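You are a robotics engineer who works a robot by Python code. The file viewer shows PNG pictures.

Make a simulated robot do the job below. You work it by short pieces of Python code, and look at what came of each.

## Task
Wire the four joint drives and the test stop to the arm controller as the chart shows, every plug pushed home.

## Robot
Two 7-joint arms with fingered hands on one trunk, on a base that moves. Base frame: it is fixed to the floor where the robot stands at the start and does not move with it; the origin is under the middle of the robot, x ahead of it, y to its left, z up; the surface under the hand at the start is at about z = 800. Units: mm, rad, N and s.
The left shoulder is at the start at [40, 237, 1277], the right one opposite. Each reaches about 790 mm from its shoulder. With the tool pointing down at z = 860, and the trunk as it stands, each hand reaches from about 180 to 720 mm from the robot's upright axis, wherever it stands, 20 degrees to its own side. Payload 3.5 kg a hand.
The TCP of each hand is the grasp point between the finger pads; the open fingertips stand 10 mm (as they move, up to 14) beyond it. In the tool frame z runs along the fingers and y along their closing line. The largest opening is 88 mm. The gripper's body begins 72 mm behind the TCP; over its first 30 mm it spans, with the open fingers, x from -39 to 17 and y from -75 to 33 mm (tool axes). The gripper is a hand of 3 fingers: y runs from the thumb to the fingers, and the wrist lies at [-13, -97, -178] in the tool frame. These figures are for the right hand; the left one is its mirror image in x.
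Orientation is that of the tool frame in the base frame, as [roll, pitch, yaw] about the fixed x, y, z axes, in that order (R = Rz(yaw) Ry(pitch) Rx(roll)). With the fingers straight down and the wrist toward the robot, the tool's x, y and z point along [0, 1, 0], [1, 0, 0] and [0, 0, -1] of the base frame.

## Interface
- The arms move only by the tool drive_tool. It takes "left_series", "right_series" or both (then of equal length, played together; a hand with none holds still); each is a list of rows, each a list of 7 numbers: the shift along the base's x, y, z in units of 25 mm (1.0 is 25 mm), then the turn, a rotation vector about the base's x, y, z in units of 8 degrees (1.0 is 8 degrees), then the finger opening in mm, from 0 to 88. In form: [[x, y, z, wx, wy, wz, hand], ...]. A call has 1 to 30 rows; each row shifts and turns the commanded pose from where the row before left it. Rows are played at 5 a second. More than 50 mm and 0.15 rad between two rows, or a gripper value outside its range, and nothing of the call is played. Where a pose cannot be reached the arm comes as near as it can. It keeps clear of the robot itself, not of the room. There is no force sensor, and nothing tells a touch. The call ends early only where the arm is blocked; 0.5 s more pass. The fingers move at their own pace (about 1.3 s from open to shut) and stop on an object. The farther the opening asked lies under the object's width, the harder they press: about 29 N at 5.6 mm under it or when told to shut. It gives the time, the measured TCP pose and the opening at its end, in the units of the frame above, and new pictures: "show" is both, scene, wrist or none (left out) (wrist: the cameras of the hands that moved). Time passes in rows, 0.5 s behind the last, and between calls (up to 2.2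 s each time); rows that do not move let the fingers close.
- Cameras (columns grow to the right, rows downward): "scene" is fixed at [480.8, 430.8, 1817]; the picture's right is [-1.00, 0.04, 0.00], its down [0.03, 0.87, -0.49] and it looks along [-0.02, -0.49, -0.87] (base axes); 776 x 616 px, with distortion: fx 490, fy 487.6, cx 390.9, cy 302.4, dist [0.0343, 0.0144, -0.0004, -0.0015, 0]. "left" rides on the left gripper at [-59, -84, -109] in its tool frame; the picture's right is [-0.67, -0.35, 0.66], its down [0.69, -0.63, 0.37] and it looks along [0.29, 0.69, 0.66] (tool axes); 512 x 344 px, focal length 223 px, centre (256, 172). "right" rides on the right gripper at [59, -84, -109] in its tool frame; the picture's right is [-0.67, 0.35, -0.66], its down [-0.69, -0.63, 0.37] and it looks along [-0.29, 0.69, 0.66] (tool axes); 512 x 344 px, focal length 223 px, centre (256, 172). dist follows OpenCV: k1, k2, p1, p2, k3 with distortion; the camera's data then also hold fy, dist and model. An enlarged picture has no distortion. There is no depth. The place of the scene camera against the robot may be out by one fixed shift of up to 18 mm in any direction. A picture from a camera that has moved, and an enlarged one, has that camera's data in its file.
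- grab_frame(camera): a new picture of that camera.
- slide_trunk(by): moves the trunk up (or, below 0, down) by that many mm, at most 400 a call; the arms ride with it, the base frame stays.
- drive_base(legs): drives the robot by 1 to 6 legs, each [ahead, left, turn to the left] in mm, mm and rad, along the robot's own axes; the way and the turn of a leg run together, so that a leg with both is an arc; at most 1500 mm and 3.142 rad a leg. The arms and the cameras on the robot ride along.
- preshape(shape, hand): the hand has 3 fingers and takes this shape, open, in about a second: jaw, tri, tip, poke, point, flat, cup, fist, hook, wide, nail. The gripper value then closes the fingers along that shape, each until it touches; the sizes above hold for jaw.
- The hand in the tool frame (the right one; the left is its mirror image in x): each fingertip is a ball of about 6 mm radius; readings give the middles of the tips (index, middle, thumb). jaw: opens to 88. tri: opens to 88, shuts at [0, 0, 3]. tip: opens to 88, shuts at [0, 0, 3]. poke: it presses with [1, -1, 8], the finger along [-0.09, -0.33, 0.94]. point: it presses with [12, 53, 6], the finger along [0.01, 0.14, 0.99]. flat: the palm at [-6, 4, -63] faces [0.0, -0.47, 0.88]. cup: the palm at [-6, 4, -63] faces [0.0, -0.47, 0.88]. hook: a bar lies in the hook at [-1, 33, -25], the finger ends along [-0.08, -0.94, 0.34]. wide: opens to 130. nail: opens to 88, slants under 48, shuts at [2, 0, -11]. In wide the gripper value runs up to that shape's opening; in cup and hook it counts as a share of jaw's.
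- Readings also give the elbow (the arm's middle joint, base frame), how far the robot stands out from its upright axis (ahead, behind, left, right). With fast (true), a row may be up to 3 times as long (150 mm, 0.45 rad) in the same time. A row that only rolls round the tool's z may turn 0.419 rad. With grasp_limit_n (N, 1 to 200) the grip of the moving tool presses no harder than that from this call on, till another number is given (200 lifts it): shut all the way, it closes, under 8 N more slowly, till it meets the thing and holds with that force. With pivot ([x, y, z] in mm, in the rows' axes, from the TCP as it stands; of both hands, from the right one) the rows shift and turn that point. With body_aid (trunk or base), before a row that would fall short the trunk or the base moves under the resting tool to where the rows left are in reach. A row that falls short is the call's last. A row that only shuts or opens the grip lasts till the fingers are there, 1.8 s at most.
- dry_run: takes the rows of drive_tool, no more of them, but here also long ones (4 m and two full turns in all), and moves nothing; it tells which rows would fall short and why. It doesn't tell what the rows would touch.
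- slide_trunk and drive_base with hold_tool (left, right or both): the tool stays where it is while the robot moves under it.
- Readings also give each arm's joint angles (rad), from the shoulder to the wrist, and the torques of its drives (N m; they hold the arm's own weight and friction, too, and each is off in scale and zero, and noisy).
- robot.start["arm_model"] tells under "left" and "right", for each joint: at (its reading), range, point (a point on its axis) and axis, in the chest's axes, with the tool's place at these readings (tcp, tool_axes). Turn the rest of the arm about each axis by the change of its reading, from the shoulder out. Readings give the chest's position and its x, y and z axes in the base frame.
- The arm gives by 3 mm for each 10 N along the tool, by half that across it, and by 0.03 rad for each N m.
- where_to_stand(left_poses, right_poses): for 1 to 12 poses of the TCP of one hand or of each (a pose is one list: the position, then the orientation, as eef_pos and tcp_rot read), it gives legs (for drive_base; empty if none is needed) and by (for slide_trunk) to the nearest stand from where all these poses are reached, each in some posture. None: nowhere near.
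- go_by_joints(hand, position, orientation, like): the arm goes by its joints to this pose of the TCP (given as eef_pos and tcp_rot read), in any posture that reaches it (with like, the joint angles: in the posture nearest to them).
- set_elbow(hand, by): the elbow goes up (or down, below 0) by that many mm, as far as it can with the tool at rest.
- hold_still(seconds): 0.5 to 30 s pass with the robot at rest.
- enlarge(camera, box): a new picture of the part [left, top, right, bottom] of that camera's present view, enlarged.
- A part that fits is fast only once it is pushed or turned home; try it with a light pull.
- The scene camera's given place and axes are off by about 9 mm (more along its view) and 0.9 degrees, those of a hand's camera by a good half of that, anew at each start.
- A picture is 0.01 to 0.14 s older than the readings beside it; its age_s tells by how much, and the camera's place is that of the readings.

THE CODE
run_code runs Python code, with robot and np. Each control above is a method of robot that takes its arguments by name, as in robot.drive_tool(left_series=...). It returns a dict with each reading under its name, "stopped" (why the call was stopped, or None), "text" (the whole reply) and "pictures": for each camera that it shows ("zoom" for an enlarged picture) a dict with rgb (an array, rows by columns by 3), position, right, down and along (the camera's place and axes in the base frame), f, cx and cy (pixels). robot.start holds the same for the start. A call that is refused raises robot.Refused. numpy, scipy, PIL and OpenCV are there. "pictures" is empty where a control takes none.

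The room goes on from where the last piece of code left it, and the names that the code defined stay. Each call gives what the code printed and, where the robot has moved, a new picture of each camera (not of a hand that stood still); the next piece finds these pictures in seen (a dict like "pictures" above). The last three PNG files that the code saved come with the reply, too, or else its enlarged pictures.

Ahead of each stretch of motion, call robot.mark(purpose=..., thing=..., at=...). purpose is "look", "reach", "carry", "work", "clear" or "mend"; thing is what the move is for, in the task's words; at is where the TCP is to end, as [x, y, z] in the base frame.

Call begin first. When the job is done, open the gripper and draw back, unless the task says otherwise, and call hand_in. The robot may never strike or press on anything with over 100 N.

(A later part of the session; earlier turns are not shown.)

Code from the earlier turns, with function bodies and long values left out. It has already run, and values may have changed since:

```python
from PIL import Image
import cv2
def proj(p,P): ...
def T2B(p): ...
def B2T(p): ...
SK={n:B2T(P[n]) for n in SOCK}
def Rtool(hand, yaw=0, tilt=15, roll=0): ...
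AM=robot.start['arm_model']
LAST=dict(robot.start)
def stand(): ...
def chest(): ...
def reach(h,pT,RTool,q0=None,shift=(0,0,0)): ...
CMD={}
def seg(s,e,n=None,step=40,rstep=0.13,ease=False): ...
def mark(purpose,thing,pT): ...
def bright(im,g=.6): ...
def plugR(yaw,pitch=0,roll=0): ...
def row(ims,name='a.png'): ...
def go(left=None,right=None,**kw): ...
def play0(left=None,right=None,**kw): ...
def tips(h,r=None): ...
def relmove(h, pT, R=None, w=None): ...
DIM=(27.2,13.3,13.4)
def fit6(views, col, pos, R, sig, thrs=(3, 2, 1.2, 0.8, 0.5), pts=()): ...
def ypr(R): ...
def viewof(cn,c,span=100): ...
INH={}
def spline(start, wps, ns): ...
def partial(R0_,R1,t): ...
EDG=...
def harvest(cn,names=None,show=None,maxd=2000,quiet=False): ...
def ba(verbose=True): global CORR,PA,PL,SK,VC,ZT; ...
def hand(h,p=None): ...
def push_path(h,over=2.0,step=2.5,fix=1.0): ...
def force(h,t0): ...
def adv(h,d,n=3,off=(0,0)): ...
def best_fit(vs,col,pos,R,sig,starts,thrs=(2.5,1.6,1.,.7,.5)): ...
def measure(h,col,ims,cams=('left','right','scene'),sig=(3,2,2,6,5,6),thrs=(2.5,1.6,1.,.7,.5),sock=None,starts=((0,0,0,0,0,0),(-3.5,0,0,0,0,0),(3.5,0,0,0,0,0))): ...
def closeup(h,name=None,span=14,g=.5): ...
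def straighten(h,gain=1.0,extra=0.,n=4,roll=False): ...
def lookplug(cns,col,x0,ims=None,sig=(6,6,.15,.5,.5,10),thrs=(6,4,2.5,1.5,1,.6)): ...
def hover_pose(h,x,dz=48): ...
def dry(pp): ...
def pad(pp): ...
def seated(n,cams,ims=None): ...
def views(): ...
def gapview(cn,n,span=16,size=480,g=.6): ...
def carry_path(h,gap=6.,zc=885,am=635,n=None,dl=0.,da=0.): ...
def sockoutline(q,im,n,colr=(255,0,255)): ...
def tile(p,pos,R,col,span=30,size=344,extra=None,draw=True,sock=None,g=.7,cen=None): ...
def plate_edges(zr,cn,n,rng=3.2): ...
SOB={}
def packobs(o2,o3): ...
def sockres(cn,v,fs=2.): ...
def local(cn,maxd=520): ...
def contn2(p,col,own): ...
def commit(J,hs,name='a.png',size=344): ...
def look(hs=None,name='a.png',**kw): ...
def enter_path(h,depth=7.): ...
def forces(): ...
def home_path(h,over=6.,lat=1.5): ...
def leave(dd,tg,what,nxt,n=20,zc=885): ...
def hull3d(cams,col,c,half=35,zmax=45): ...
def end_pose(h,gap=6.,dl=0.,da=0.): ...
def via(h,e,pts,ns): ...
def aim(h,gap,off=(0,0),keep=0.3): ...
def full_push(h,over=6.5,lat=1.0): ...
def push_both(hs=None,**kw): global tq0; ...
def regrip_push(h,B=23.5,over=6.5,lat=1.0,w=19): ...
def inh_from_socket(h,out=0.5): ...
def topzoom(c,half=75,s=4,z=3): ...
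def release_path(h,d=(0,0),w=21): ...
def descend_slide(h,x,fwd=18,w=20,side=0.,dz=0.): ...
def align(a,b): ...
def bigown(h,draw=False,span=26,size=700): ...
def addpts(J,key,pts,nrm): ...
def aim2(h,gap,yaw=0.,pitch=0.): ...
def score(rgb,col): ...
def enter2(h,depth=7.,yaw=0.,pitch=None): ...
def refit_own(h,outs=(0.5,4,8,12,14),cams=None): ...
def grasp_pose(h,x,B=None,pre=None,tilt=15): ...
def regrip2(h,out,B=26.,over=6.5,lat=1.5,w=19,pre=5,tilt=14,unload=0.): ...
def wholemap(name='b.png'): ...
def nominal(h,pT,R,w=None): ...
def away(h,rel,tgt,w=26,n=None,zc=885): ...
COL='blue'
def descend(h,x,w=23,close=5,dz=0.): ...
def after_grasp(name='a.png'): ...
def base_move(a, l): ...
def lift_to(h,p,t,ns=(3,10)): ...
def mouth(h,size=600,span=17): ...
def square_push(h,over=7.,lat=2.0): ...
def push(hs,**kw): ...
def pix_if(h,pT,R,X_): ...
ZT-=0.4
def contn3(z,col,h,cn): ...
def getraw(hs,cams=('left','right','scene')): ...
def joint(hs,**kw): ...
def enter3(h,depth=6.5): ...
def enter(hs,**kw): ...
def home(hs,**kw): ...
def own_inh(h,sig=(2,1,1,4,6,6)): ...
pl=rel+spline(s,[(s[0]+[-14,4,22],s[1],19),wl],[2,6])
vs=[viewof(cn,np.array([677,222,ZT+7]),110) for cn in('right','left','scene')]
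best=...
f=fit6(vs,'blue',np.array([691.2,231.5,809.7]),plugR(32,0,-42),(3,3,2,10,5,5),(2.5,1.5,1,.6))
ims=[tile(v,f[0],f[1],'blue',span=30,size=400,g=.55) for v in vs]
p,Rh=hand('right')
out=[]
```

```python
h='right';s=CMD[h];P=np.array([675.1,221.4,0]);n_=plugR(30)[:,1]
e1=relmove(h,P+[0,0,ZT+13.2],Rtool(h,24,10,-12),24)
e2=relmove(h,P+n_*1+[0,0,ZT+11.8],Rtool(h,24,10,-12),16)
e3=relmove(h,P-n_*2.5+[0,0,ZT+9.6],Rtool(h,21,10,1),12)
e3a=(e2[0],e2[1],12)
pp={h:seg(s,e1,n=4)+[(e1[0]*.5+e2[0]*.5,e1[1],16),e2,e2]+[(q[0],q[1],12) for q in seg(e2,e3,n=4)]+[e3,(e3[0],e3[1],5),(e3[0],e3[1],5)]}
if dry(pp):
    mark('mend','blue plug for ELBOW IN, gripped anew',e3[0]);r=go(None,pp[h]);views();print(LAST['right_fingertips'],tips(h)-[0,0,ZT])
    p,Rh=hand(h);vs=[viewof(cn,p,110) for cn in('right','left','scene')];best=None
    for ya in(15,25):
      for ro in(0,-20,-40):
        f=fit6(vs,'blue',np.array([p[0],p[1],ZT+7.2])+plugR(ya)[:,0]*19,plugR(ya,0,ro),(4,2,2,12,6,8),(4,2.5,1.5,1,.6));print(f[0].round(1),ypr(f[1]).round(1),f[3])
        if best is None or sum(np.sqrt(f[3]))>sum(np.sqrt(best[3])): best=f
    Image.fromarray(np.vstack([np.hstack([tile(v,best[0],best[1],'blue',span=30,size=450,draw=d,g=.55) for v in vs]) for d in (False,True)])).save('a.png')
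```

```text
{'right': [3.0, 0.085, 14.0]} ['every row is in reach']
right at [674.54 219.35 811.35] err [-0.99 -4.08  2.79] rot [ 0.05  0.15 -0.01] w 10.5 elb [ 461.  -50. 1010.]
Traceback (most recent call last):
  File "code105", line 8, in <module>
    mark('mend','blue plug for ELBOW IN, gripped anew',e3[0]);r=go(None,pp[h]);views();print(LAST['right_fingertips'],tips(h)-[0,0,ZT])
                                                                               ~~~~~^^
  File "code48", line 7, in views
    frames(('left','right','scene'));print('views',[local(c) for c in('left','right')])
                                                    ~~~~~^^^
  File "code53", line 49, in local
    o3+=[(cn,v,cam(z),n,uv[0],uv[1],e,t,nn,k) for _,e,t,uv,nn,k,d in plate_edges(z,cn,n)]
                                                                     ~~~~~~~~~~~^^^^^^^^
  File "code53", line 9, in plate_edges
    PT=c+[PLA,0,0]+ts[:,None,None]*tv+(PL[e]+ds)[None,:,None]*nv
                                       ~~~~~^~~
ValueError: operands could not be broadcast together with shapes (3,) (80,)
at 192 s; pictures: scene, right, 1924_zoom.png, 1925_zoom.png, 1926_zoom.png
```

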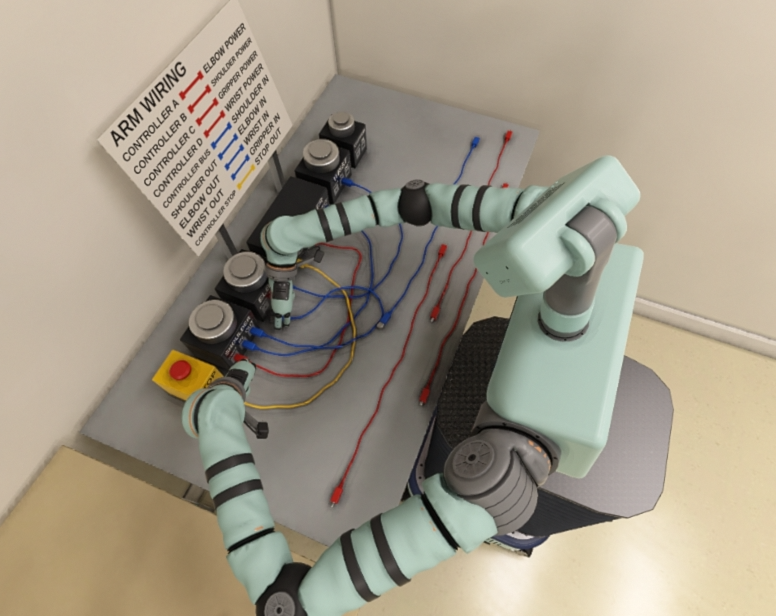

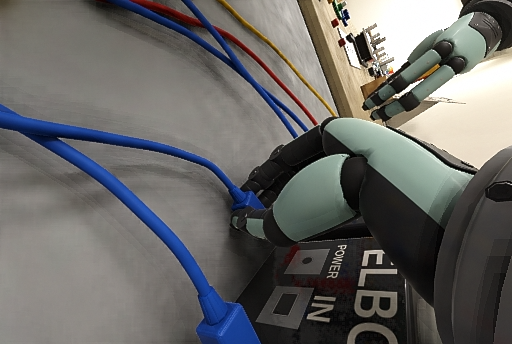

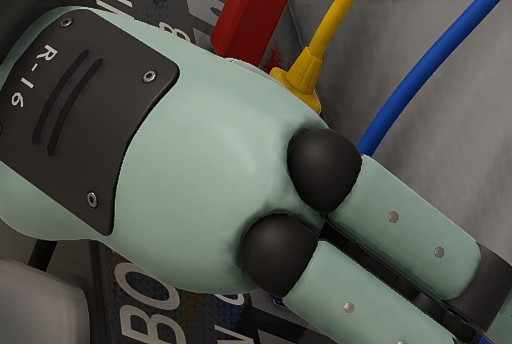

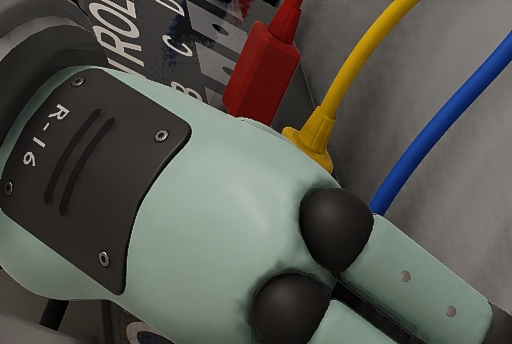

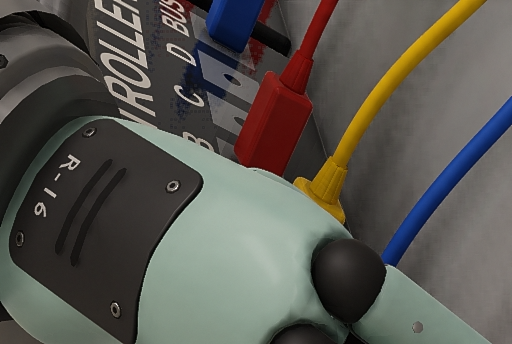

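```python
import linecache,re
print(pl if 'pl' in globals() else None)
import types,dis
def globs(fn):
    s=set()
    def rec(c):
        for i in dis.get_instructions(c):
            if i.opname=='LOAD_GLOBAL': s.add(i.argval)
        for k in c.co_consts:
            if isinstance(k,types.CodeType): rec(k)
    rec(fn.__code__);return s
G_={k:globs(v) for k,v in list(globals().items()) if isinstance(v,types.FunctionType) and v.__code__.co_filename.startswith('code')}
import builtins
used={}
for k,s_ in G_.items():
    for n in s_:
        if n not in G_ and not hasattr(builtins,n): used.setdefault(n,[]).append(k)
for n,v in sorted(used.items()): print(n,type(globals().get(n)).__name__,v[:5])
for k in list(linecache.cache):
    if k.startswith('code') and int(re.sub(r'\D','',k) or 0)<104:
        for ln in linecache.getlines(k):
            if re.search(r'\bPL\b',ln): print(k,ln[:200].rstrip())
```

```text
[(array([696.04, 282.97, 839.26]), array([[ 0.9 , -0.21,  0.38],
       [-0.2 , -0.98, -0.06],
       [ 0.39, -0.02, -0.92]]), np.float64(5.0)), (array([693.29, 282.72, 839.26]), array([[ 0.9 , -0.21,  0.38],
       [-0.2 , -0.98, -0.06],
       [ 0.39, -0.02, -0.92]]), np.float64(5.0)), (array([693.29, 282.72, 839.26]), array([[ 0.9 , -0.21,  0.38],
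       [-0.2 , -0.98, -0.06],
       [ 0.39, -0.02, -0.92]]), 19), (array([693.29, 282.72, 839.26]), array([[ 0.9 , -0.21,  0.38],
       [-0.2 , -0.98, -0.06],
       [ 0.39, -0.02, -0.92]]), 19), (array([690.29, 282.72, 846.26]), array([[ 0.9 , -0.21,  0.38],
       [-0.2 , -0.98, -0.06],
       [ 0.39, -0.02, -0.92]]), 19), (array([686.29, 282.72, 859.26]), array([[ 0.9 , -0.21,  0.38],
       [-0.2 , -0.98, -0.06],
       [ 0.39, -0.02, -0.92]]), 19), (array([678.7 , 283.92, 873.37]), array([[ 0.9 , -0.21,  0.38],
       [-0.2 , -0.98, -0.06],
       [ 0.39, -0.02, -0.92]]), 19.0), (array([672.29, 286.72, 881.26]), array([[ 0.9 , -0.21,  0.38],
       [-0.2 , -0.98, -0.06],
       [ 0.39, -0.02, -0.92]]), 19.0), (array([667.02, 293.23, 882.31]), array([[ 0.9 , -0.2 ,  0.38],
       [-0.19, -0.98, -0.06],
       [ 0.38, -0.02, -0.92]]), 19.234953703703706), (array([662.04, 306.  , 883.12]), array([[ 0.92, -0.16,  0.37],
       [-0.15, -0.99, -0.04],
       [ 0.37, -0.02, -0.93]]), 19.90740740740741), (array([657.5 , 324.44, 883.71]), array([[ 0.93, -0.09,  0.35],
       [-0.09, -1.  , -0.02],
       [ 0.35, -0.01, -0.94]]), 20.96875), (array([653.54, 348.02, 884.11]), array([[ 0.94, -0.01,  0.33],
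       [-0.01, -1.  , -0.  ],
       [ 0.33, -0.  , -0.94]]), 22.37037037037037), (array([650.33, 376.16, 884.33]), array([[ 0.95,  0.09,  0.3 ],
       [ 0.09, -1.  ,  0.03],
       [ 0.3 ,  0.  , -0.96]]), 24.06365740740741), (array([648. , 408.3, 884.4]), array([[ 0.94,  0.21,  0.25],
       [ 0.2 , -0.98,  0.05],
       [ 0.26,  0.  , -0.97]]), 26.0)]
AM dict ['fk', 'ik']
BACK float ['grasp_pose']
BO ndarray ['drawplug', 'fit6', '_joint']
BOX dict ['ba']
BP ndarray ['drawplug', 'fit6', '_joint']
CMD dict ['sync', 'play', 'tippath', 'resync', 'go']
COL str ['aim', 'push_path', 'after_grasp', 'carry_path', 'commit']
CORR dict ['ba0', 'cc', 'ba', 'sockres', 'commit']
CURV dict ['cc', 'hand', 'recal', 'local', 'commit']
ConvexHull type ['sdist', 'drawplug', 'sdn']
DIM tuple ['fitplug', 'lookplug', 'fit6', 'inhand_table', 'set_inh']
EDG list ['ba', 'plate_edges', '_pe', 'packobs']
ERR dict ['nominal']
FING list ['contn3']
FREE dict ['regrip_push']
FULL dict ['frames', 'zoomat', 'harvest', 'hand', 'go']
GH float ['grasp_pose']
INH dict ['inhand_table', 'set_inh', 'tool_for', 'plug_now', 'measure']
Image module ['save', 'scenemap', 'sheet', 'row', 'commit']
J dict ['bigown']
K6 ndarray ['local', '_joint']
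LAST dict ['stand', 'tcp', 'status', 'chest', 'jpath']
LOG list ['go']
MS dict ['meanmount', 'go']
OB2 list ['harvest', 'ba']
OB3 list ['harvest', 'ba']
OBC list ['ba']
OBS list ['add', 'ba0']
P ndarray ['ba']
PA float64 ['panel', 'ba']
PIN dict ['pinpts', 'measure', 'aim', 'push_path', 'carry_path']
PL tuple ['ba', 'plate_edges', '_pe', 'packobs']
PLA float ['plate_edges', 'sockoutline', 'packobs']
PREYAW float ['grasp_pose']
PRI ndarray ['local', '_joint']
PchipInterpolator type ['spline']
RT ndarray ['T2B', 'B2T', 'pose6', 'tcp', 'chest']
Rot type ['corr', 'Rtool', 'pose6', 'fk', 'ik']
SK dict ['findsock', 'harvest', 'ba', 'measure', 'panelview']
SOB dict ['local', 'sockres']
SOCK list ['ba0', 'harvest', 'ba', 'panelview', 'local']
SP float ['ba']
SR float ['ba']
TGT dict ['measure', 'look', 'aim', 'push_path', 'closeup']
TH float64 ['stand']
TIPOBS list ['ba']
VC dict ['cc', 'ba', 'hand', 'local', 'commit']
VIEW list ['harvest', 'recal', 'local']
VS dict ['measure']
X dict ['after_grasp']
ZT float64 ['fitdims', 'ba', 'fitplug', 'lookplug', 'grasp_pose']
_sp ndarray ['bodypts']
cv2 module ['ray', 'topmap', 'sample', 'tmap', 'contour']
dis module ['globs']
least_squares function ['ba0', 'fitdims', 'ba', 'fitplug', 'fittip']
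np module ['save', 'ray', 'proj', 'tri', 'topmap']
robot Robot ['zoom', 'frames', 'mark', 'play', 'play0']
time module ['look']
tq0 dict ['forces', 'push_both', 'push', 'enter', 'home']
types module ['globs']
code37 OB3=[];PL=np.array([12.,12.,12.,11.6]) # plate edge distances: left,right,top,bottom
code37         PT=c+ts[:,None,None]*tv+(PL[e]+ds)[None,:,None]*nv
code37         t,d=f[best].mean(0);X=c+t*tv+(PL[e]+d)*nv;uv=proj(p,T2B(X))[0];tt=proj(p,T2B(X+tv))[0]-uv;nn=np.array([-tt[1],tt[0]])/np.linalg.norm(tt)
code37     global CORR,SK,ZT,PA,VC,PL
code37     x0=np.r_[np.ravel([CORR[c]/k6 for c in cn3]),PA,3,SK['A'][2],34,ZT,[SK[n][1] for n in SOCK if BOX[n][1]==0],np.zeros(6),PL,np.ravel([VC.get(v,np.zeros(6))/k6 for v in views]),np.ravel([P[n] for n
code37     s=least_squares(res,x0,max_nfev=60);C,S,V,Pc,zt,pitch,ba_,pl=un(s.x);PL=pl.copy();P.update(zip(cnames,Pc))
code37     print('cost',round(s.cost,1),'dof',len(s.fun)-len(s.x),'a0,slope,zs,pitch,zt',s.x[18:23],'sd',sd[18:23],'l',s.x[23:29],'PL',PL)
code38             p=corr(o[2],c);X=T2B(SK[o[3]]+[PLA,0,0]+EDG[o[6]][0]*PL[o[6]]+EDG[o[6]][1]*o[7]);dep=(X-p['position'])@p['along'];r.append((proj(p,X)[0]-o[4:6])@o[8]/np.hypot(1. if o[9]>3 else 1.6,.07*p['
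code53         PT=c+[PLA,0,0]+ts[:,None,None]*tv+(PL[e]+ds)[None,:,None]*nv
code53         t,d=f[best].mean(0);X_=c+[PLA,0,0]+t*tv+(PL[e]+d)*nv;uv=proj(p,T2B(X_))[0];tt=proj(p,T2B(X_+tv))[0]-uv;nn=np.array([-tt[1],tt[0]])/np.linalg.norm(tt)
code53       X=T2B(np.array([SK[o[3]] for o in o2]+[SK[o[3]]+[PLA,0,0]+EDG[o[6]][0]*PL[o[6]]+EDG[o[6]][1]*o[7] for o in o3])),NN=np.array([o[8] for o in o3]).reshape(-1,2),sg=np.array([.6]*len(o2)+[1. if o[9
at 192 s; pictures: none, as the robot has not moved
```

```python
rec={}
for cn in SOB:
    o=SOB[cn]
    if o is None: continue
    for X_ in o['X'][o['n2']:]:
        q=B2T(X_);n=min(SK,key=lambda k:np.linalg.norm(SK[k]-q));d=q-SK[n]
        for e,(nv,tv) in enumerate(EDG):
            if 11<d@nv<13: rec.setdefault(e,[]).append(round(float(d@nv),3))
print(rec)
PL=np.array([np.median(rec[e]) if e in rec else [12.1,12.1,12,11.7][e] for e in range(4)]);print(PL)
def fitgrip(h,starts,name='a.png',sig=(4,2,2,12,6,8),cams=None):
    p,Rh=hand(h);o='left' if h=='right' else 'right';vv=[v for v in(viewof(cn,p,110) for cn in cams or (h,o,'scene')) if v is not None];bb=None
    for pos,R in starts:
        ff=fit6(vv,COL,pos,R,sig,(4,2.5,1.5,1,.6));print(ff[0].round(1),ypr(ff[1]).round(1),ff[3])
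        if bb is None or sum(np.sqrt(ff[3]))>sum(np.sqrt(bb[3])): bb=ff
    Image.fromarray(np.vstack([np.hstack([tile(v,bb[0],bb[1],COL,span=30,size=450,draw=d,g=.55) for v in vv]) for d in (False,True)])).save(name)
    INH[h]=(Rh.T@(bb[0]-p),Rh.T@bb[1]);print('in tool',INH[h][0].round(1));return bb
views();h='right';print(LAST['right_fingertips'],tips(h)-[0,0,ZT]);p,Rh=hand(h)
bb=fitgrip(h,[(np.array([p[0],p[1],ZT+7.2])+plugR(ya)[:,0]*19,plugR(ya,0,ro)) for ya in(15,25) for ro in(0,-20,-40)])
```

```text
{0: [12.119, 12.119, 12.119, 12.119, 12.119, 12.119], 2: [12.033, 12.033, 12.033, 12.033, 12.033, 12.033], 3: [11.672, 11.672, 11.672, 11.672, 11.672], 1: [12.163, 12.163, 12.163, 12.163]}
[12.12 12.16 12.03 11.67]
views [(2, 14, 0, [-0.3, 0.4, 0.3], [-0.06, 0.03, 0.06]), (2, 8, 0, [0.7, 1.8, 0.3], [-0.15, 0.04, 0.02])]
[[5.3, 10.4, 2.7], [-10.2, 12.3, 2.6], [-0.2, -11.3, 2.3]] [[668.64 227.34   6.6 ]
 [682.2  234.55   9.43]
 [681.44 209.     7.53]]
[693.3 227.7 808.3] [24.2  2.4 -5.4] [164, 47, 28]
[693.3 227.7 808.2] [24.3  2.4 -5.9] [164, 47, 28]
[693.3 227.7 808.2] [24.3  2.5 -6.5] [164, 47, 28]
[693.3 227.8 808.1] [24.5  2.6 -5.5] [164, 47, 28]
[693.3 227.8 808.1] [24.5  2.6 -5.9] [164, 47, 28]
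[693.3 227.8 808.2] [24.5  2.5 -6.5] [164, 47, 28]
in tool [-17.6   1.8   6.2]
at 192 s; pictures: a.png
```

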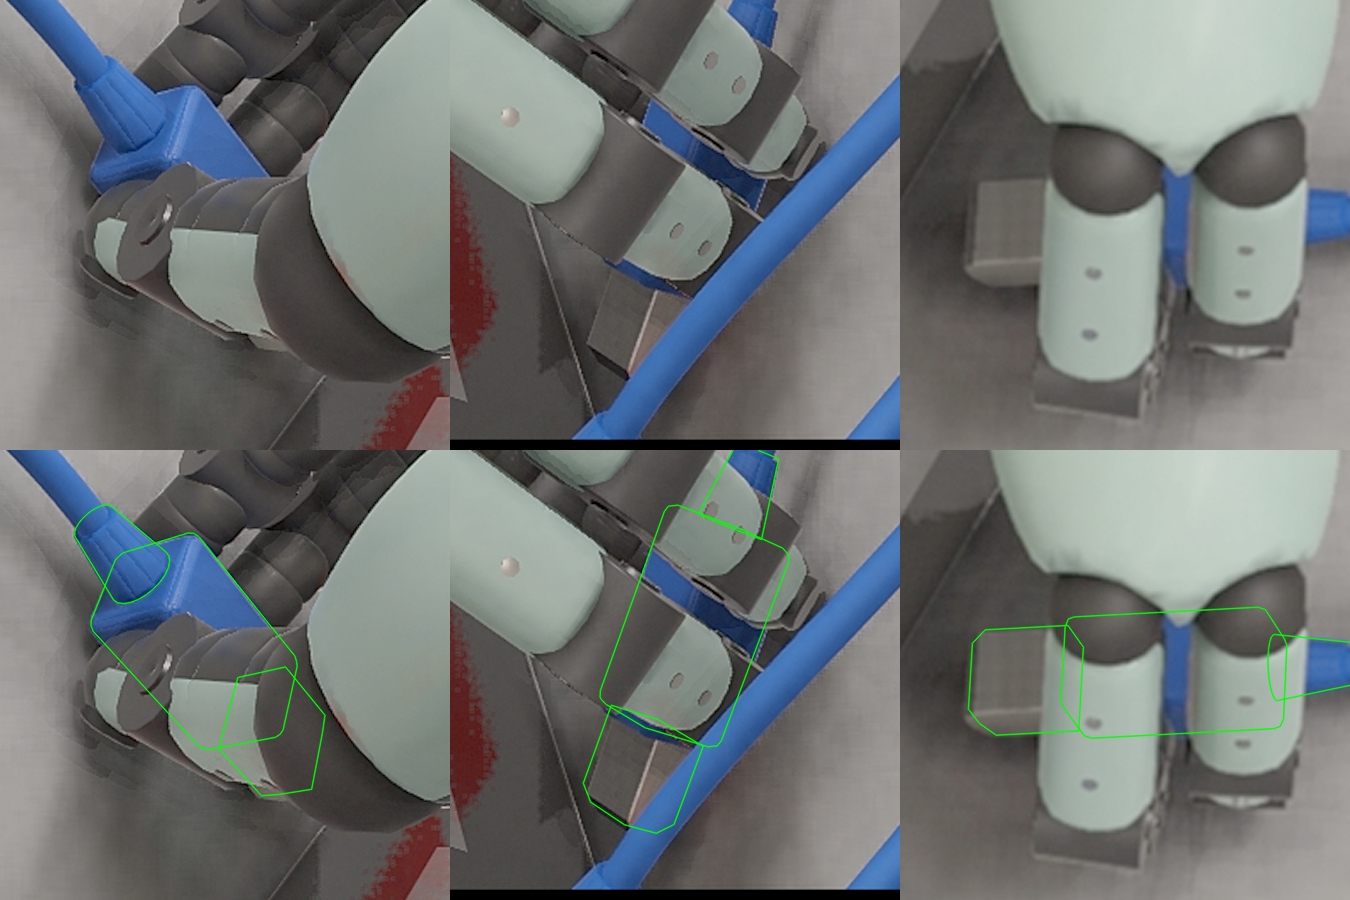

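```python
h='right';s=CMD[h];e=end_pose(h,5.);e=(e[0]+[0,0,2.],e[1],5)
pp={h:spline(s,[(s[0]+[-1,-3,16],partial(s[1],e[1],.12),5),(e[0]+[-4,6,0],partial(s[1],e[1],.85),5),e],[3,6,3])}
print(e[0])
if dry(pp):
    mark('carry','blue plug to ELBOW IN',e[0]);r=go(None,pp[h]);J=look([h],sig=(1.5,.8,.8,5,5,5));row(mouth(h),'b.png');print(LAST['right_fingertips'])
```

```text
[680.7  188.98 837.48]
{'right': [6.3, 0.065, 12.0]} ['every row is in reach']
right at [680.17 184.47 839.44] err [-0.53 -4.52  1.96] rot [ 0.36  0.39 -0.16] w 10.4 elb [ 440. -133. 1017.]
views [(1, 8, 0, [-0.4, 0.4, 0.3], [-0.06, 0.02, 0.07]), (0, 9, 0, [1.2, 0.6, 0.8], [-0.13, -0.02, -0.1])]
right EL_IN front [-18.1  -0.1   1.4] tip [-5.  -0.1  1.4] ypr [0.  0.1 1.2] sd [0.14 0.36 0.29] [241, 104, 59] in tool [-17.5   1.8   6.1] view [1.3 1.  1.1] [-0.07 -0.04 -0.08]
[[6.2, 10.4, 3.7], [-10.2, 12.3, 2.6], [-0.2, -10.5, 2.5]]
at 194 s; pictures: scene, right, a.png, b.png
```

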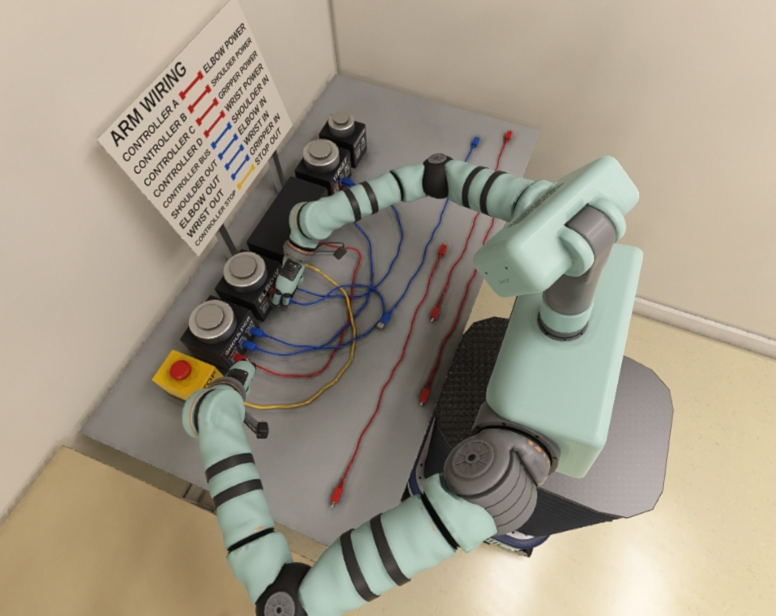

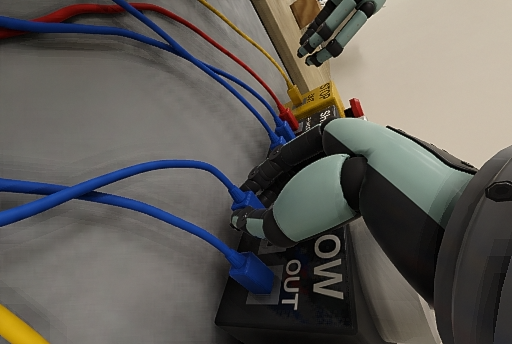

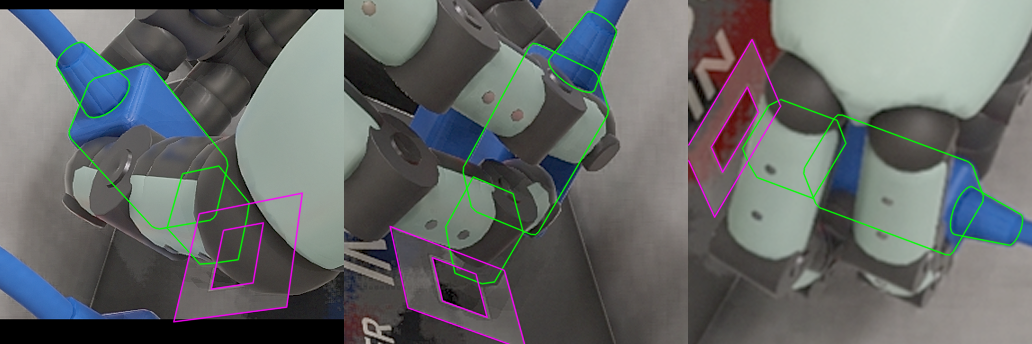

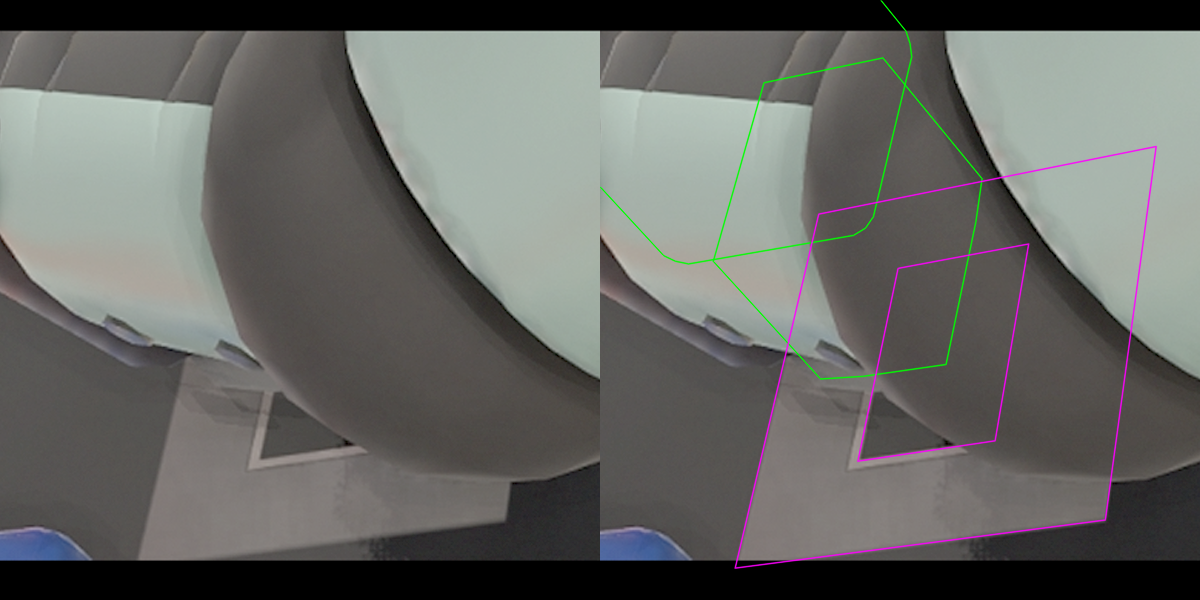

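```python
h='right';mark('work','blue plug into ELBOW IN',hand(h)[0]+[13,0,-1.4]);J=enter([h],depth=8.5);print(LAST['right_fingertips'])
```

```text
right at [692.84 186.01 838.17] err [-1.38 -3.08  2.05] rot [ 0.06 -0.1   0.02] w 10.7 elb [ 445. -124. 1016.]
views [(1, 7, 0, [-0.3, 0.5, 0.3], [-0.07, 0.03, 0.07]), (0, 9, 0, [0.6, 1.0, -0.1], [-0.11, 0.01, -0.04])]
right EL_IN front [-7.   0.1  0.7] tip [ 6.1 -0.   1. ] ypr [-0.6 -1.3  1.8] sd [0.15 0.34 0.27] [245, 107, 66] in tool [-16.6   1.4   5.2] view [0.6 1.3 0.2] [-0.05  0.01 -0.05]
right F [ 4.8  0.1 -0.4]
[[5.4, 10.3, 1.8], [-7.5, 10.7, 2.5], [0.9, -9.4, 2.2]]
at 196 s; pictures: scene, right, a.png
```

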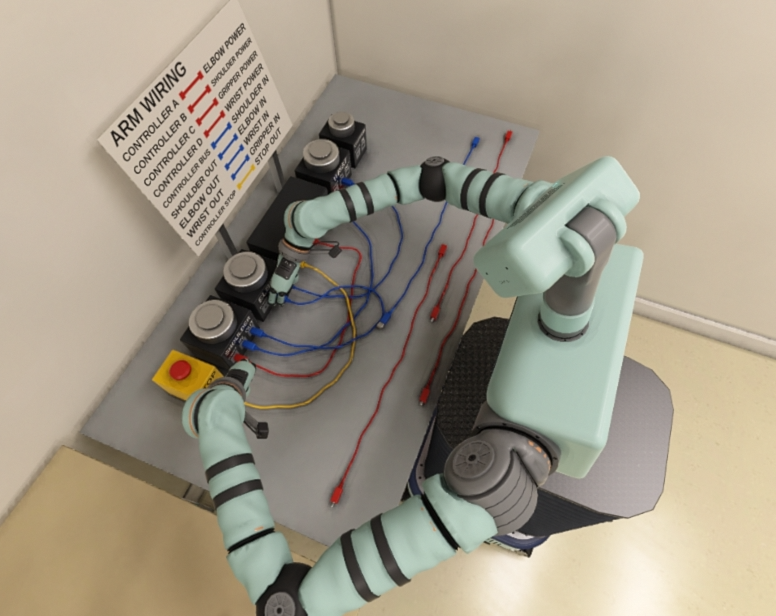

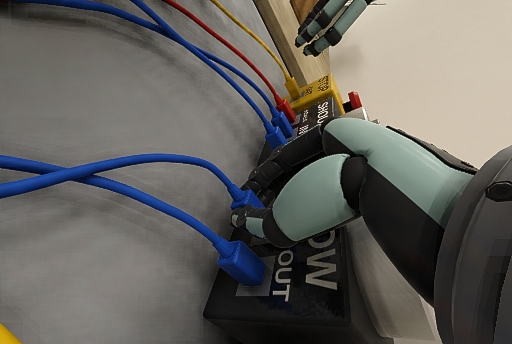

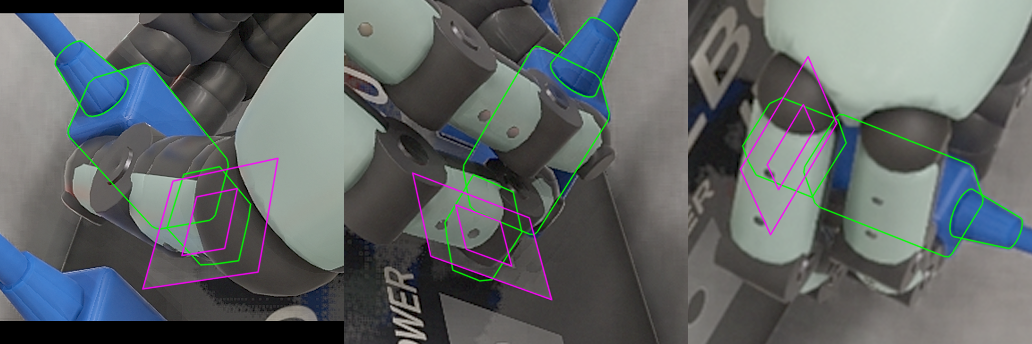

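```python
h='right';go(None,adv(h,3.2,n=2,off=(0,-.7)));J=look([h],sig=(2.5,1,1,3,4,4));forces()
```

```text
right at [693.77 186.39 836.94] err [-3.65 -2.7   1.52] rot [0.18 0.06 0.13] w 11.2 elb [ 447. -118. 1014.]
views [(1, 8, 0, [0.2, 0.5, -0.4], [-0.02, 0.02, 0.0]), (0, 10, 0, [1.7, 1.4, 0.2], [-0.22, 0.03, -0.09])]
right EL_IN front [-5.6  0.4  0.5] tip [ 7.5 -0.1  1. ] ypr [-2.1 -2.4  1.4] sd [0.15 0.33 0.26] [245, 111, 69] in tool [-15.9   1.2   4.6] view [1.6 1.8 0.6] [-0.15  0.05 -0.1 ]
left F [-0.2  1.5  0.1] [[-4.7, 19.7, 3.1], [8.8, 19.1, 2.8], [0.5, -19.9, 1.8]]
right F [ 8.8 -0.6 -1.4] [[5.6, 9.8, 2.5], [-7.5, 10.7, 2.5], [1.5, -10.7, 1.9]]
at 197 s; pictures: scene, a.png
```

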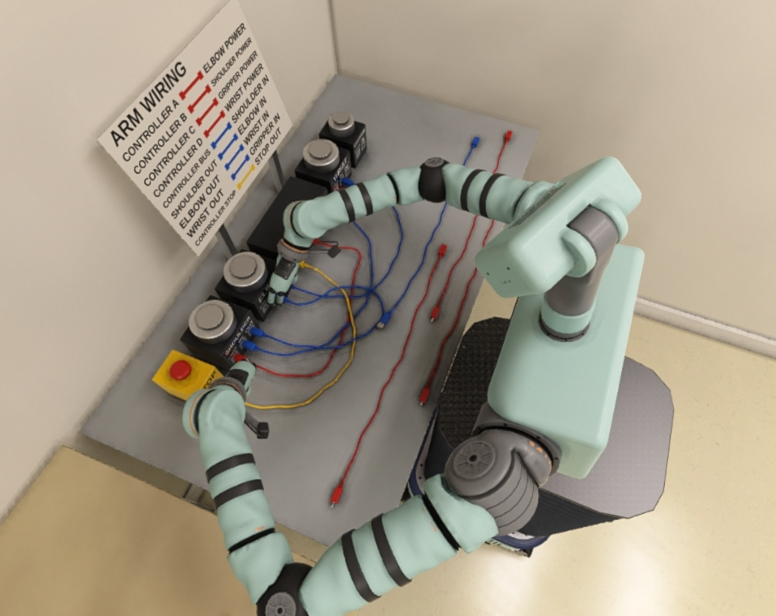

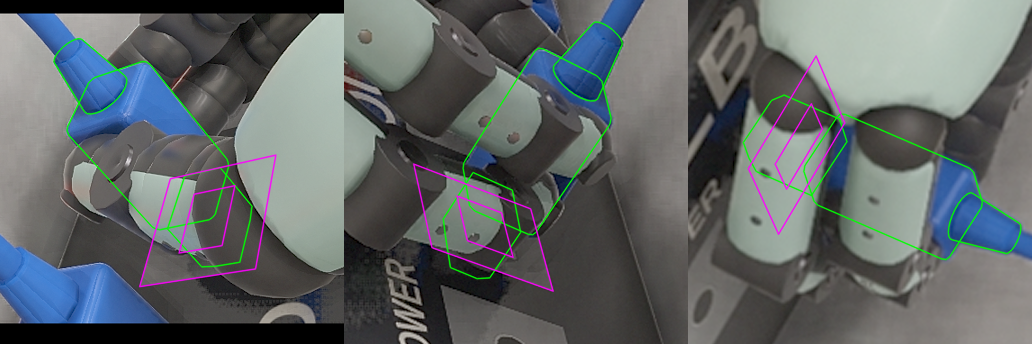

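```python
h='right';pth=regrip2(h,5.6,unload=3.0,B=25.5)
if dry({h:pth}):
    mark('work','blue plug pressed home in ELBOW IN',pth[-1][0]);go(None,pth);views();refit_own(h,(0.5,3.5,7));J=joint([h],sig=(2,1.2,1.2,3,3,4));commit(J,[h]);forces()
```

```text
{'right': [4.0, 0.061, 13.0]} ['every row is in reach']
right at [692.8  184.97 840.18] err [-4.75 -3.26  2.93] rot [ 0.23  0.37 -0.08] w 6.2 elb [ 454. -103. 1028.]
views [(2, 12, 1, [0.2, 0.5, -0.3], [-0.01, 0.03, 0.0]), (0, 8, 0, [1.0, 0.6, 1.0], [-0.09, -0.03, -0.08])]
right [-1.74 -0.88  1.43] [-2.7  -0.52 -0.75] [161]
right EL_IN front [-0.6  0.3 -0. ] tip [12.5 -0.3  0. ] ypr [-2.5 -0.3 -1.2] sd [0.19 0.21 0.22] [197, 36, 13] in tool [-21.7  -1.8   8.9] view [0.8 1.3 1.9] [ 0.02  0.   -0.1 ]
left F [ 0.4  1.  -0.4] [[-4.7, 19.7, 3.1], [8.8, 19.1, 2.8], [0.5, -19.9, 1.8]]
right F [12.8 -2.   0.5] [[6.5, 9.7, 3.8], [-9.4, 10.5, 3.6], [3.1, -10.5, 2.3]]
at 201 s; pictures: scene, right, a.png
```

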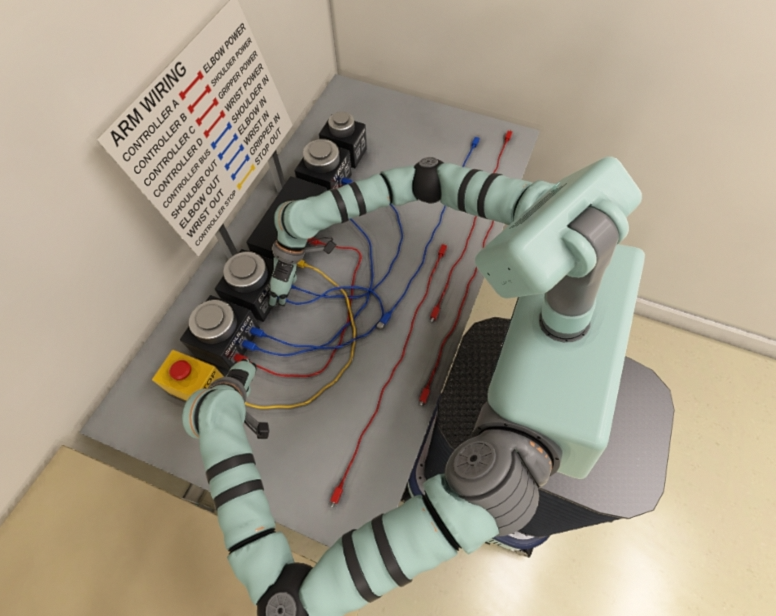

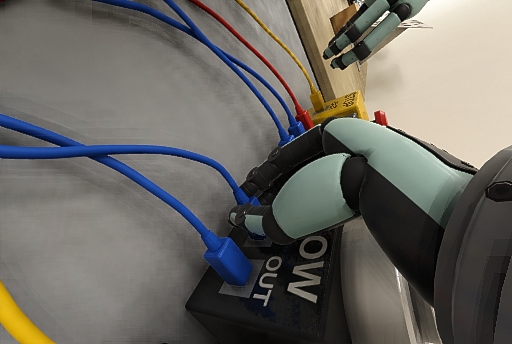

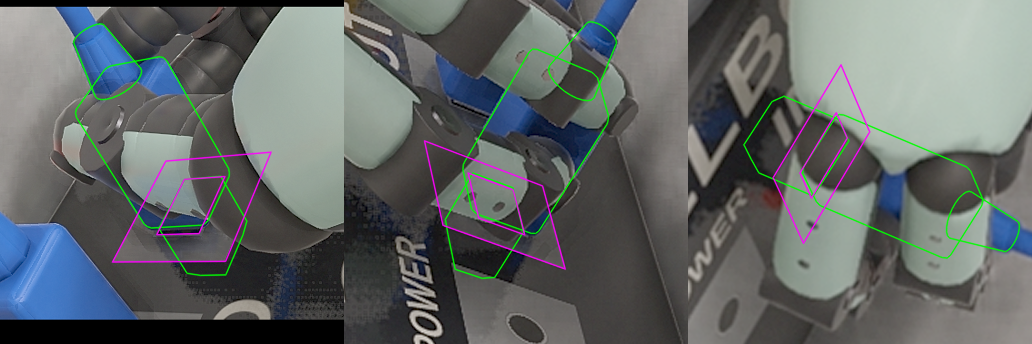

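```python
ims=[];XL=lookplug(['scene','left','right'],'blue',[468,148,88],ims);XR=lookplug(['scene'],'blue',[443,-490,-90],ims);row(ims,'a.png')
Image.fromarray(topzoom((480,130),half=90,s=5)).save('b.png');wholemap('c.png');print(stand())
```

```text
['scene', 'left', 'right'] blue [466.31 147.09  78.27] z 6.7 n [117]
['scene'] blue [ 442.23 -489.87  -91.9 ] z 6.7 n [113]
[ 88.31 205.76  -0.08]
at 201 s; pictures: a.png, b.png, c.png
```

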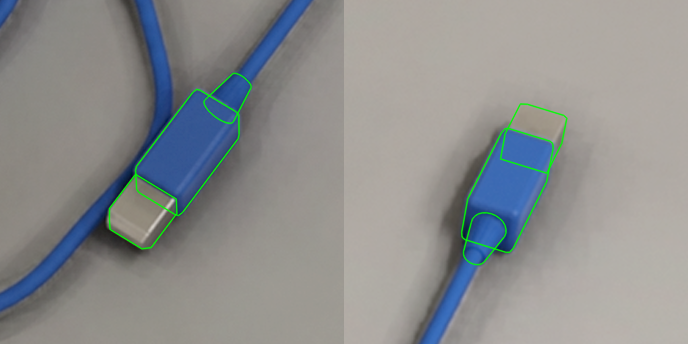

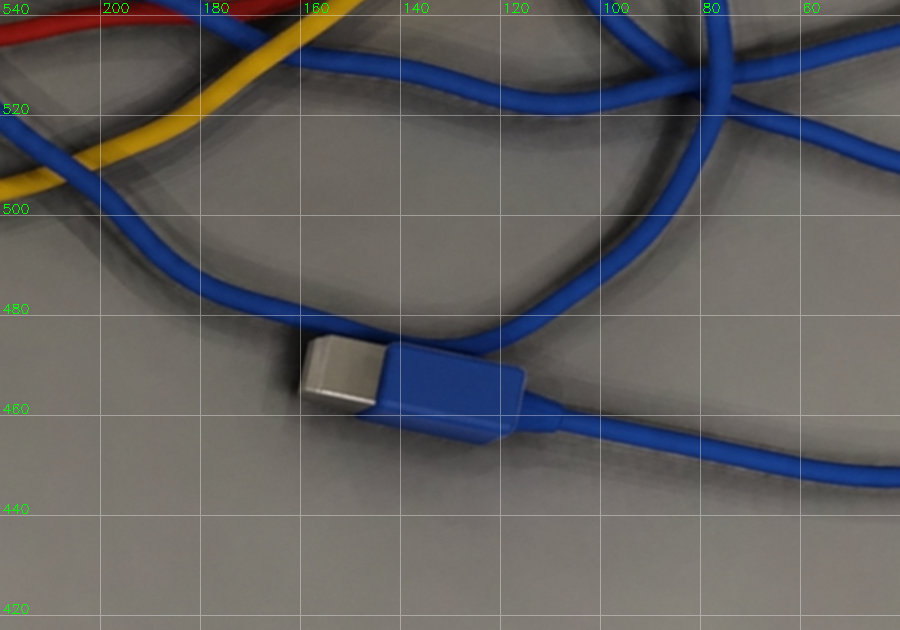

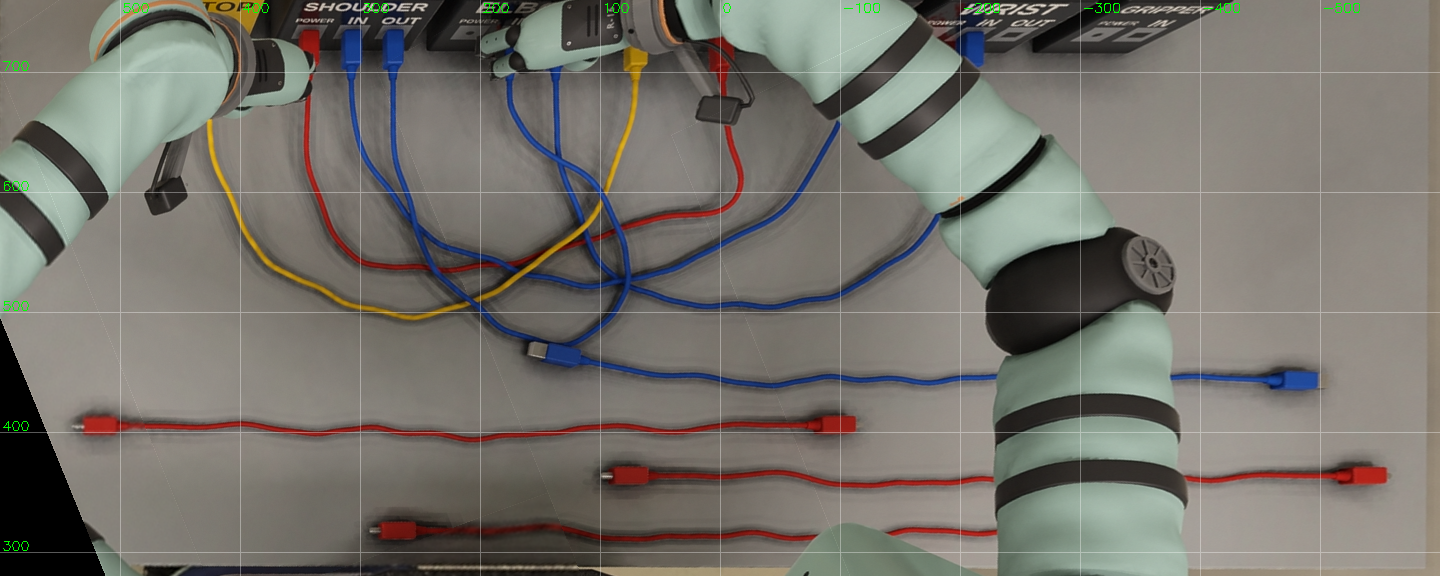

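```python
s0=stand();print(chest(),[LAST[h+'_joint angles'] for h in('left','right')],AM['right']['range'])
poses={'gL':('left',)+grasp_pose('left',XL),'gR':('right',)+grasp_pose('right',XR),
 'WR_OUT':('left',SK['WR_OUT']+[-20,0,3],Rtool('left',-11)),'GR_IN':('right',SK['GR_IN']+[-20,0,3],Rtool('right',11)),
 'waitL':('left',np.array([650,-70,870.]),Rtool('left',12)),'waitR':('right',np.array([650,-430,870.]),Rtool('right',-12))}
for l in(-80,-130,-180,-230):
    print('base l',l)
    for k,(h,p,R) in poses.items():
        q,e,el=reach(h,p,R,q0=LAST[h+'_joint angles'],shift=(0,l-s0[1],0));rg=np.array(AM[h]['range']);print('  ',k,e,el,q.round(2),'margin',np.minimum(q-rg[:,0],rg[:,1]-q).min().round(2))
```

```text
(array([ 116.67,  208.53, 1113.4 ]), array([[ 0.98, -0.  ,  0.18],
       [ 0.  ,  1.  ,  0.  ],
       [-0.18, -0.  ,  0.98]])) [[1.049, 1.133, -0.815, 1.73, 1.883, -1.121, -0.45], [1.319, 0.588, -1.019, 1.201, 1.95, -1.166, -0.723]] [[-1.15192, 2.96706], [-0.40143, 2.56563], [-2.56563, 2.56563], [0.03491, 2.51327], [-2.86234, 2.86234], [-2.86234, 2.86234], [-3.00197, 3.00197]]
base l -80
   gL 13.3 [258. 393. 935.] [ 0.45  0.98 -0.72  2.49  0.87 -1.88  1.33] margin 0.02
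   gR 0.0 [ 193. -610. 1170.] [ 0.02  1.84 -0.54  2.43  0.51 -0.94  1.57] margin 0.08
   WR_OUT 0.0 [ 440.   35. 1041.] [ 1.5  -0.1  -0.44  0.4   1.49 -1.31 -1.  ] margin 0.3
   GR_IN 0.0 [ 400. -461.  979.] [ 0.99  0.72 -0.34  1.1   2.06 -1.82 -1.03] margin 0.8
   waitL 0.0 [ 441.  257. 1013.] [ 1.24  0.63 -0.94  1.59  1.49 -1.21 -0.02] margin 0.92
   waitR 0.0 [ 316. -552.  996.] [ 0.7   1.06 -0.23  1.44  2.07 -1.56 -0.79] margin 0.8
base l -130
   gL 14.9 [226. 384. 986.] [ 0.33  1.2  -0.6   2.49  0.84 -1.58  1.22] margin 0.02
   gR 8.3 [ 179. -666. 1077.] [ 0.02  1.52 -0.39  2.49  0.73 -1.33  1.41] margin 0.02
   WR_OUT 0.0 [ 449.   51. 1005.] [ 1.35  0.1  -0.62  0.77  1.63 -1.39 -0.84] margin 0.5
   GR_IN 0.0 [ 407. -496.  976.] [ 1.01  0.67 -0.42  1.16  2.01 -1.73 -0.96] margin 0.85
   waitL 0.0 [ 425.  246. 1014.] [ 1.18  0.76 -0.9   1.66  1.56 -1.2  -0.1 ] margin 0.85
   waitR 0.0 [ 325. -600. 1002.] [ 0.75  1.07 -0.37  1.55  2.   -1.43 -0.69] margin 0.86
base l -180
   gL 0.0 [ 196.  358. 1046.] [ 0.18  1.42 -0.48  2.49  0.79 -1.27  1.13] margin 0.03
   gR 31.9 [ 197. -695.  999.] [ 0.17  1.25 -0.49  2.49  0.82 -1.69  1.44] margin 0.02
   WR_OUT 0.0 [449.  49. 990.] [ 1.27  0.24 -0.64  0.95  1.7  -1.44 -0.8 ] margin 0.65
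   GR_IN 0.0 [ 417. -525.  975.] [ 1.05  0.61 -0.48  1.19  1.95 -1.65 -0.9 ] margin 0.92
   waitL 0.0 [ 404.  229. 1015.] [ 1.11  0.87 -0.84  1.7   1.64 -1.2  -0.21] margin 0.82
   waitR 0.0 [ 340. -642. 1010.] [ 0.83  1.06 -0.51  1.63  1.92 -1.32 -0.58] margin 0.88
base l -230
   gL 0.0 [ 181.  316. 1114.] [ 0.    1.65 -0.38  2.41  0.69 -0.93  1.11] margin 0.1
   gR 34.0 [ 217. -699.  924.] [ 0.27  0.96 -0.57  2.49  0.87 -2.05  1.5 ] margin 0.02
   WR_OUT 0.0 [443.  39. 981.] [ 1.2   0.36 -0.62  1.07  1.76 -1.5  -0.8 ] margin 0.76
   GR_IN 0.0 [ 427. -550.  975.] [ 1.1   0.54 -0.54  1.18  1.88 -1.59 -0.85] margin 0.94
   waitL 0.0 [ 382.  206. 1015.] [ 1.02  0.96 -0.75  1.7   1.74 -1.22 -0.33] margin 0.81
   waitR 0.0 [ 361. -679. 1016.] [ 0.93  1.03 -0.65  1.68  1.83 -1.24 -0.46] margin 0.83
at 201 s; pictures: none, as the robot has not moved
```

```python
def scan(poses,As,Ls,dz=0):
    s0=stand()
    for a in As:
        for l in Ls:
            o=[]
            for k,(h,p,R) in poses.items():
                q,e,el=reach(h,p,R,q0=LAST[h+'_joint angles'],shift=(a-s0[0],l-s0[1],dz));rg=np.array(AM[h]['range']);o.append(f'{k} e{e} elb{el.astype(int).tolist()} q4 {q[3]:.2f} m{np.minimum(q-rg[:,0],rg[:,1]-q).min():.2f}')
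            print(a,l,' | '.join(o))
scan({'gL':poses['gL'],'gR':poses['gR'],'hL':('left',)+hover_pose('left',XL)},(30,-10,-50),(40,0,-40))
print(LAST['text'] if 'text' in LAST else '')
```

```text
30 40 gL e0.0 elb[313, 405, 922] q4 2.20 m0.31 | gR e0.0 elb[139, -486, 1186] q4 1.99 m0.53 | hL e0.0 elb[379, 415, 1050] q4 2.28 m0.23
30 0 gL e0.0 elb[295, 404, 934] q4 2.27 m0.24 | gR e0.0 elb[140, -529, 1174] q4 2.10 m0.42 | hL e0.0 elb[349, 416, 1038] q4 2.35 m0.16
30 -40 gL e0.0 elb[273, 401, 949] q4 2.32 m0.19 | gR e0.0 elb[139, -573, 1146] q4 2.19 m0.32 | hL e0.0 elb[315, 413, 1033] q4 2.40 m0.12
-10 40 gL e0.0 elb[294, 406, 948] q4 2.08 m0.44 | gR e0.0 elb[108, -492, 1147] q4 1.87 m0.64 | hL e0.0 elb[336, 415, 1040] q4 2.15 m0.37
-10 0 gL e0.0 elb[276, 402, 956] q4 2.14 m0.37 | gR e0.0 elb[110, -533, 1133] q4 1.98 m0.54 | hL e0.0 elb[311, 412, 1036] q4 2.21 m0.30
-10 -40 gL e0.0 elb[254, 396, 967] q4 2.18 m0.33 | gR e0.0 elb[116, -574, 1111] q4 2.07 m0.44 | hL e0.0 elb[283, 406, 1035] q4 2.26 m0.26
-50 40 gL e0.0 elb[267, 400, 962] q4 1.93 m0.58 | gR e0.0 elb[88, -491, 1113] q4 1.74 m0.77 | hL e0.0 elb[297, 410, 1033] q4 2.00 m0.51
-50 0 gL e0.0 elb[250, 394, 968] q4 1.99 m0.52 | gR e0.0 elb[93, -530, 1102] q4 1.85 m0.66 | hL e0.0 elb[276, 404, 1033] q4 2.06 m0.45
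-50 -40 gL e0.0 elb[231, 386, 977] q4 2.04 m0.48 | gR e0.0 elb[101, -568, 1086] q4 1.94 m0.57 | hL e0.0 elb[252, 396, 1035] q4 2.10 m0.41
clock: 201.4
left_eef_pos: [760.1, 100.2, 882.7]
left_tcp_rot: [3.138, -0.264, -0.216]
left_gripper_width: 25.9
left_shape: jaw
left_fingertips: [[-4.7, 19.7, 3.1], [8.8, 19.1, 2.8], [0.5, -19.9, 1.8]]
left_joint angles: [1.049, 1.133, -0.815, 1.73, 1.883, -1.121, -0.45]
left_joint torques: [12.82, 6.06, 5.39, 1.21, 0.39, 0.2, 0.07]
left_elbow: [613.0, 457.4, 1051.4]
right_eef_pos: [708.0, -123.0, 839.3]
right_tcp_rot: [3.141, 0.236, 2.792]
right_gripper_width: 6.2
right_shape: jaw
right_fingertips: [[6.5, 9.7, 3.8], [-9.4, 10.5, 3.6], [3.1, -10.5, 2.3]]
right_joint angles: [1.319, 0.588, -1.019, 1.201, 1.95, -1.166, -0.723]
right_joint torques: [19.86, 7.56, 8.26, -0.95, -1.85, 0.84, -0.33]
right_elbow: [368.3, -284.5, 1028.5]
right joints allow a turn about the tool's z of: [3.142, -0.873]
trunk travel left (down, up): [-193.0, 262.0]
robot x, y, heading: [166.6, 149.6, -0.435]
stands out: [636.0, 251.0, 537.0, 385.0]
chest position: [193.5, 140.2, 1113.4]
chest axes: [[0.893, -0.4111, -0.1833], [0.418, 0.9084, -0.001], [0.167, -0.0757, 0.9831]]
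at 201 s; pictures: none, as the robot has not moved
```

```python
X={'left':XL,'right':XR};COL='blue';s0=stand();sh=np.array([10-s0[0],0-s0[1],0])
hv={h:hover_pose(h,X[h],52) for h in X};hv['left']=(hv['left'][0]-plugR(XL[2])[:,0]*20,hv['left'][1])
tg={h:(hv[h][0]-sh,hv[h][1]) for h in X};print(tg['left'][0],tg['right'][0])
pr=away('right',release_path('right',(-5.2,1.),w=19),tg['right'],w=24,n=17)
eL=nominal('left',*tg['left'],22)
pl_=[CMD['left']]*8+spline(CMD['left'],[eL],[15])
pl_=[CMD['left']]*8+[(lambda t:(CMD['left'][0]+(eL[0]-CMD['left'][0])*t,partial(CMD['left'][1],eL[1],t),22))(u*u*(3-2*u)) for u in np.arange(1,16)/15]
pp={'left':pl_,'right':pr}
if dry(pp):
    mark('clear','blue plug in ELBOW IN',pr[5][0]);r=play0(None,pr[:6])
    if not r['stopped']:
        mark('reach','last blue lead',hv['right'][0]);r=go(pl_[6:],pr[6:]);views();ims=[]
        seated('EL_IN',['scene','left','right'],ims);seated('SH_OUT',['scene','left'],ims);row(ims)
```

```text
[535.52 308.99 863.63] [ 521.36 -259.32  863.63]
{'left': [15.4, 0.096, 23.0], 'right': [43.8, 0.12, 23.0]} ['every row is in reach']
left at [534.89 308.35 862.48] err [ 1.38  1.06 -0.55] rot [-0.1  -0.06  0.33] w 22.1 elb [ 410.  602. 1011.]
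right at [ 521.2  -262.44  864.64] err [-1.16 -6.41  1.02] rot [-0.05 -0.26 -0.22] w 21.3 elb [ 195. -315. 1208.]
views [(1, 11, 0, [0.1, 0.2, -0.2], [-0.03, 0.01, 0.01]), (2, 13, 0, [0.3, -0.4, 0.3], [0.05, 0.02, 0.05])]
EL_IN front-sock [-0.54  0.09  0.1 ] ypr [-1.  -1.2  3.8] sd 0.18 [182, 206]
SH_OUT front-sock [-0.47  0.04 -0.07] ypr [-0.6  0.9  2.2] sd 0.19 [187, 82]
at 208 s; pictures: scene, right, left, a.png
```

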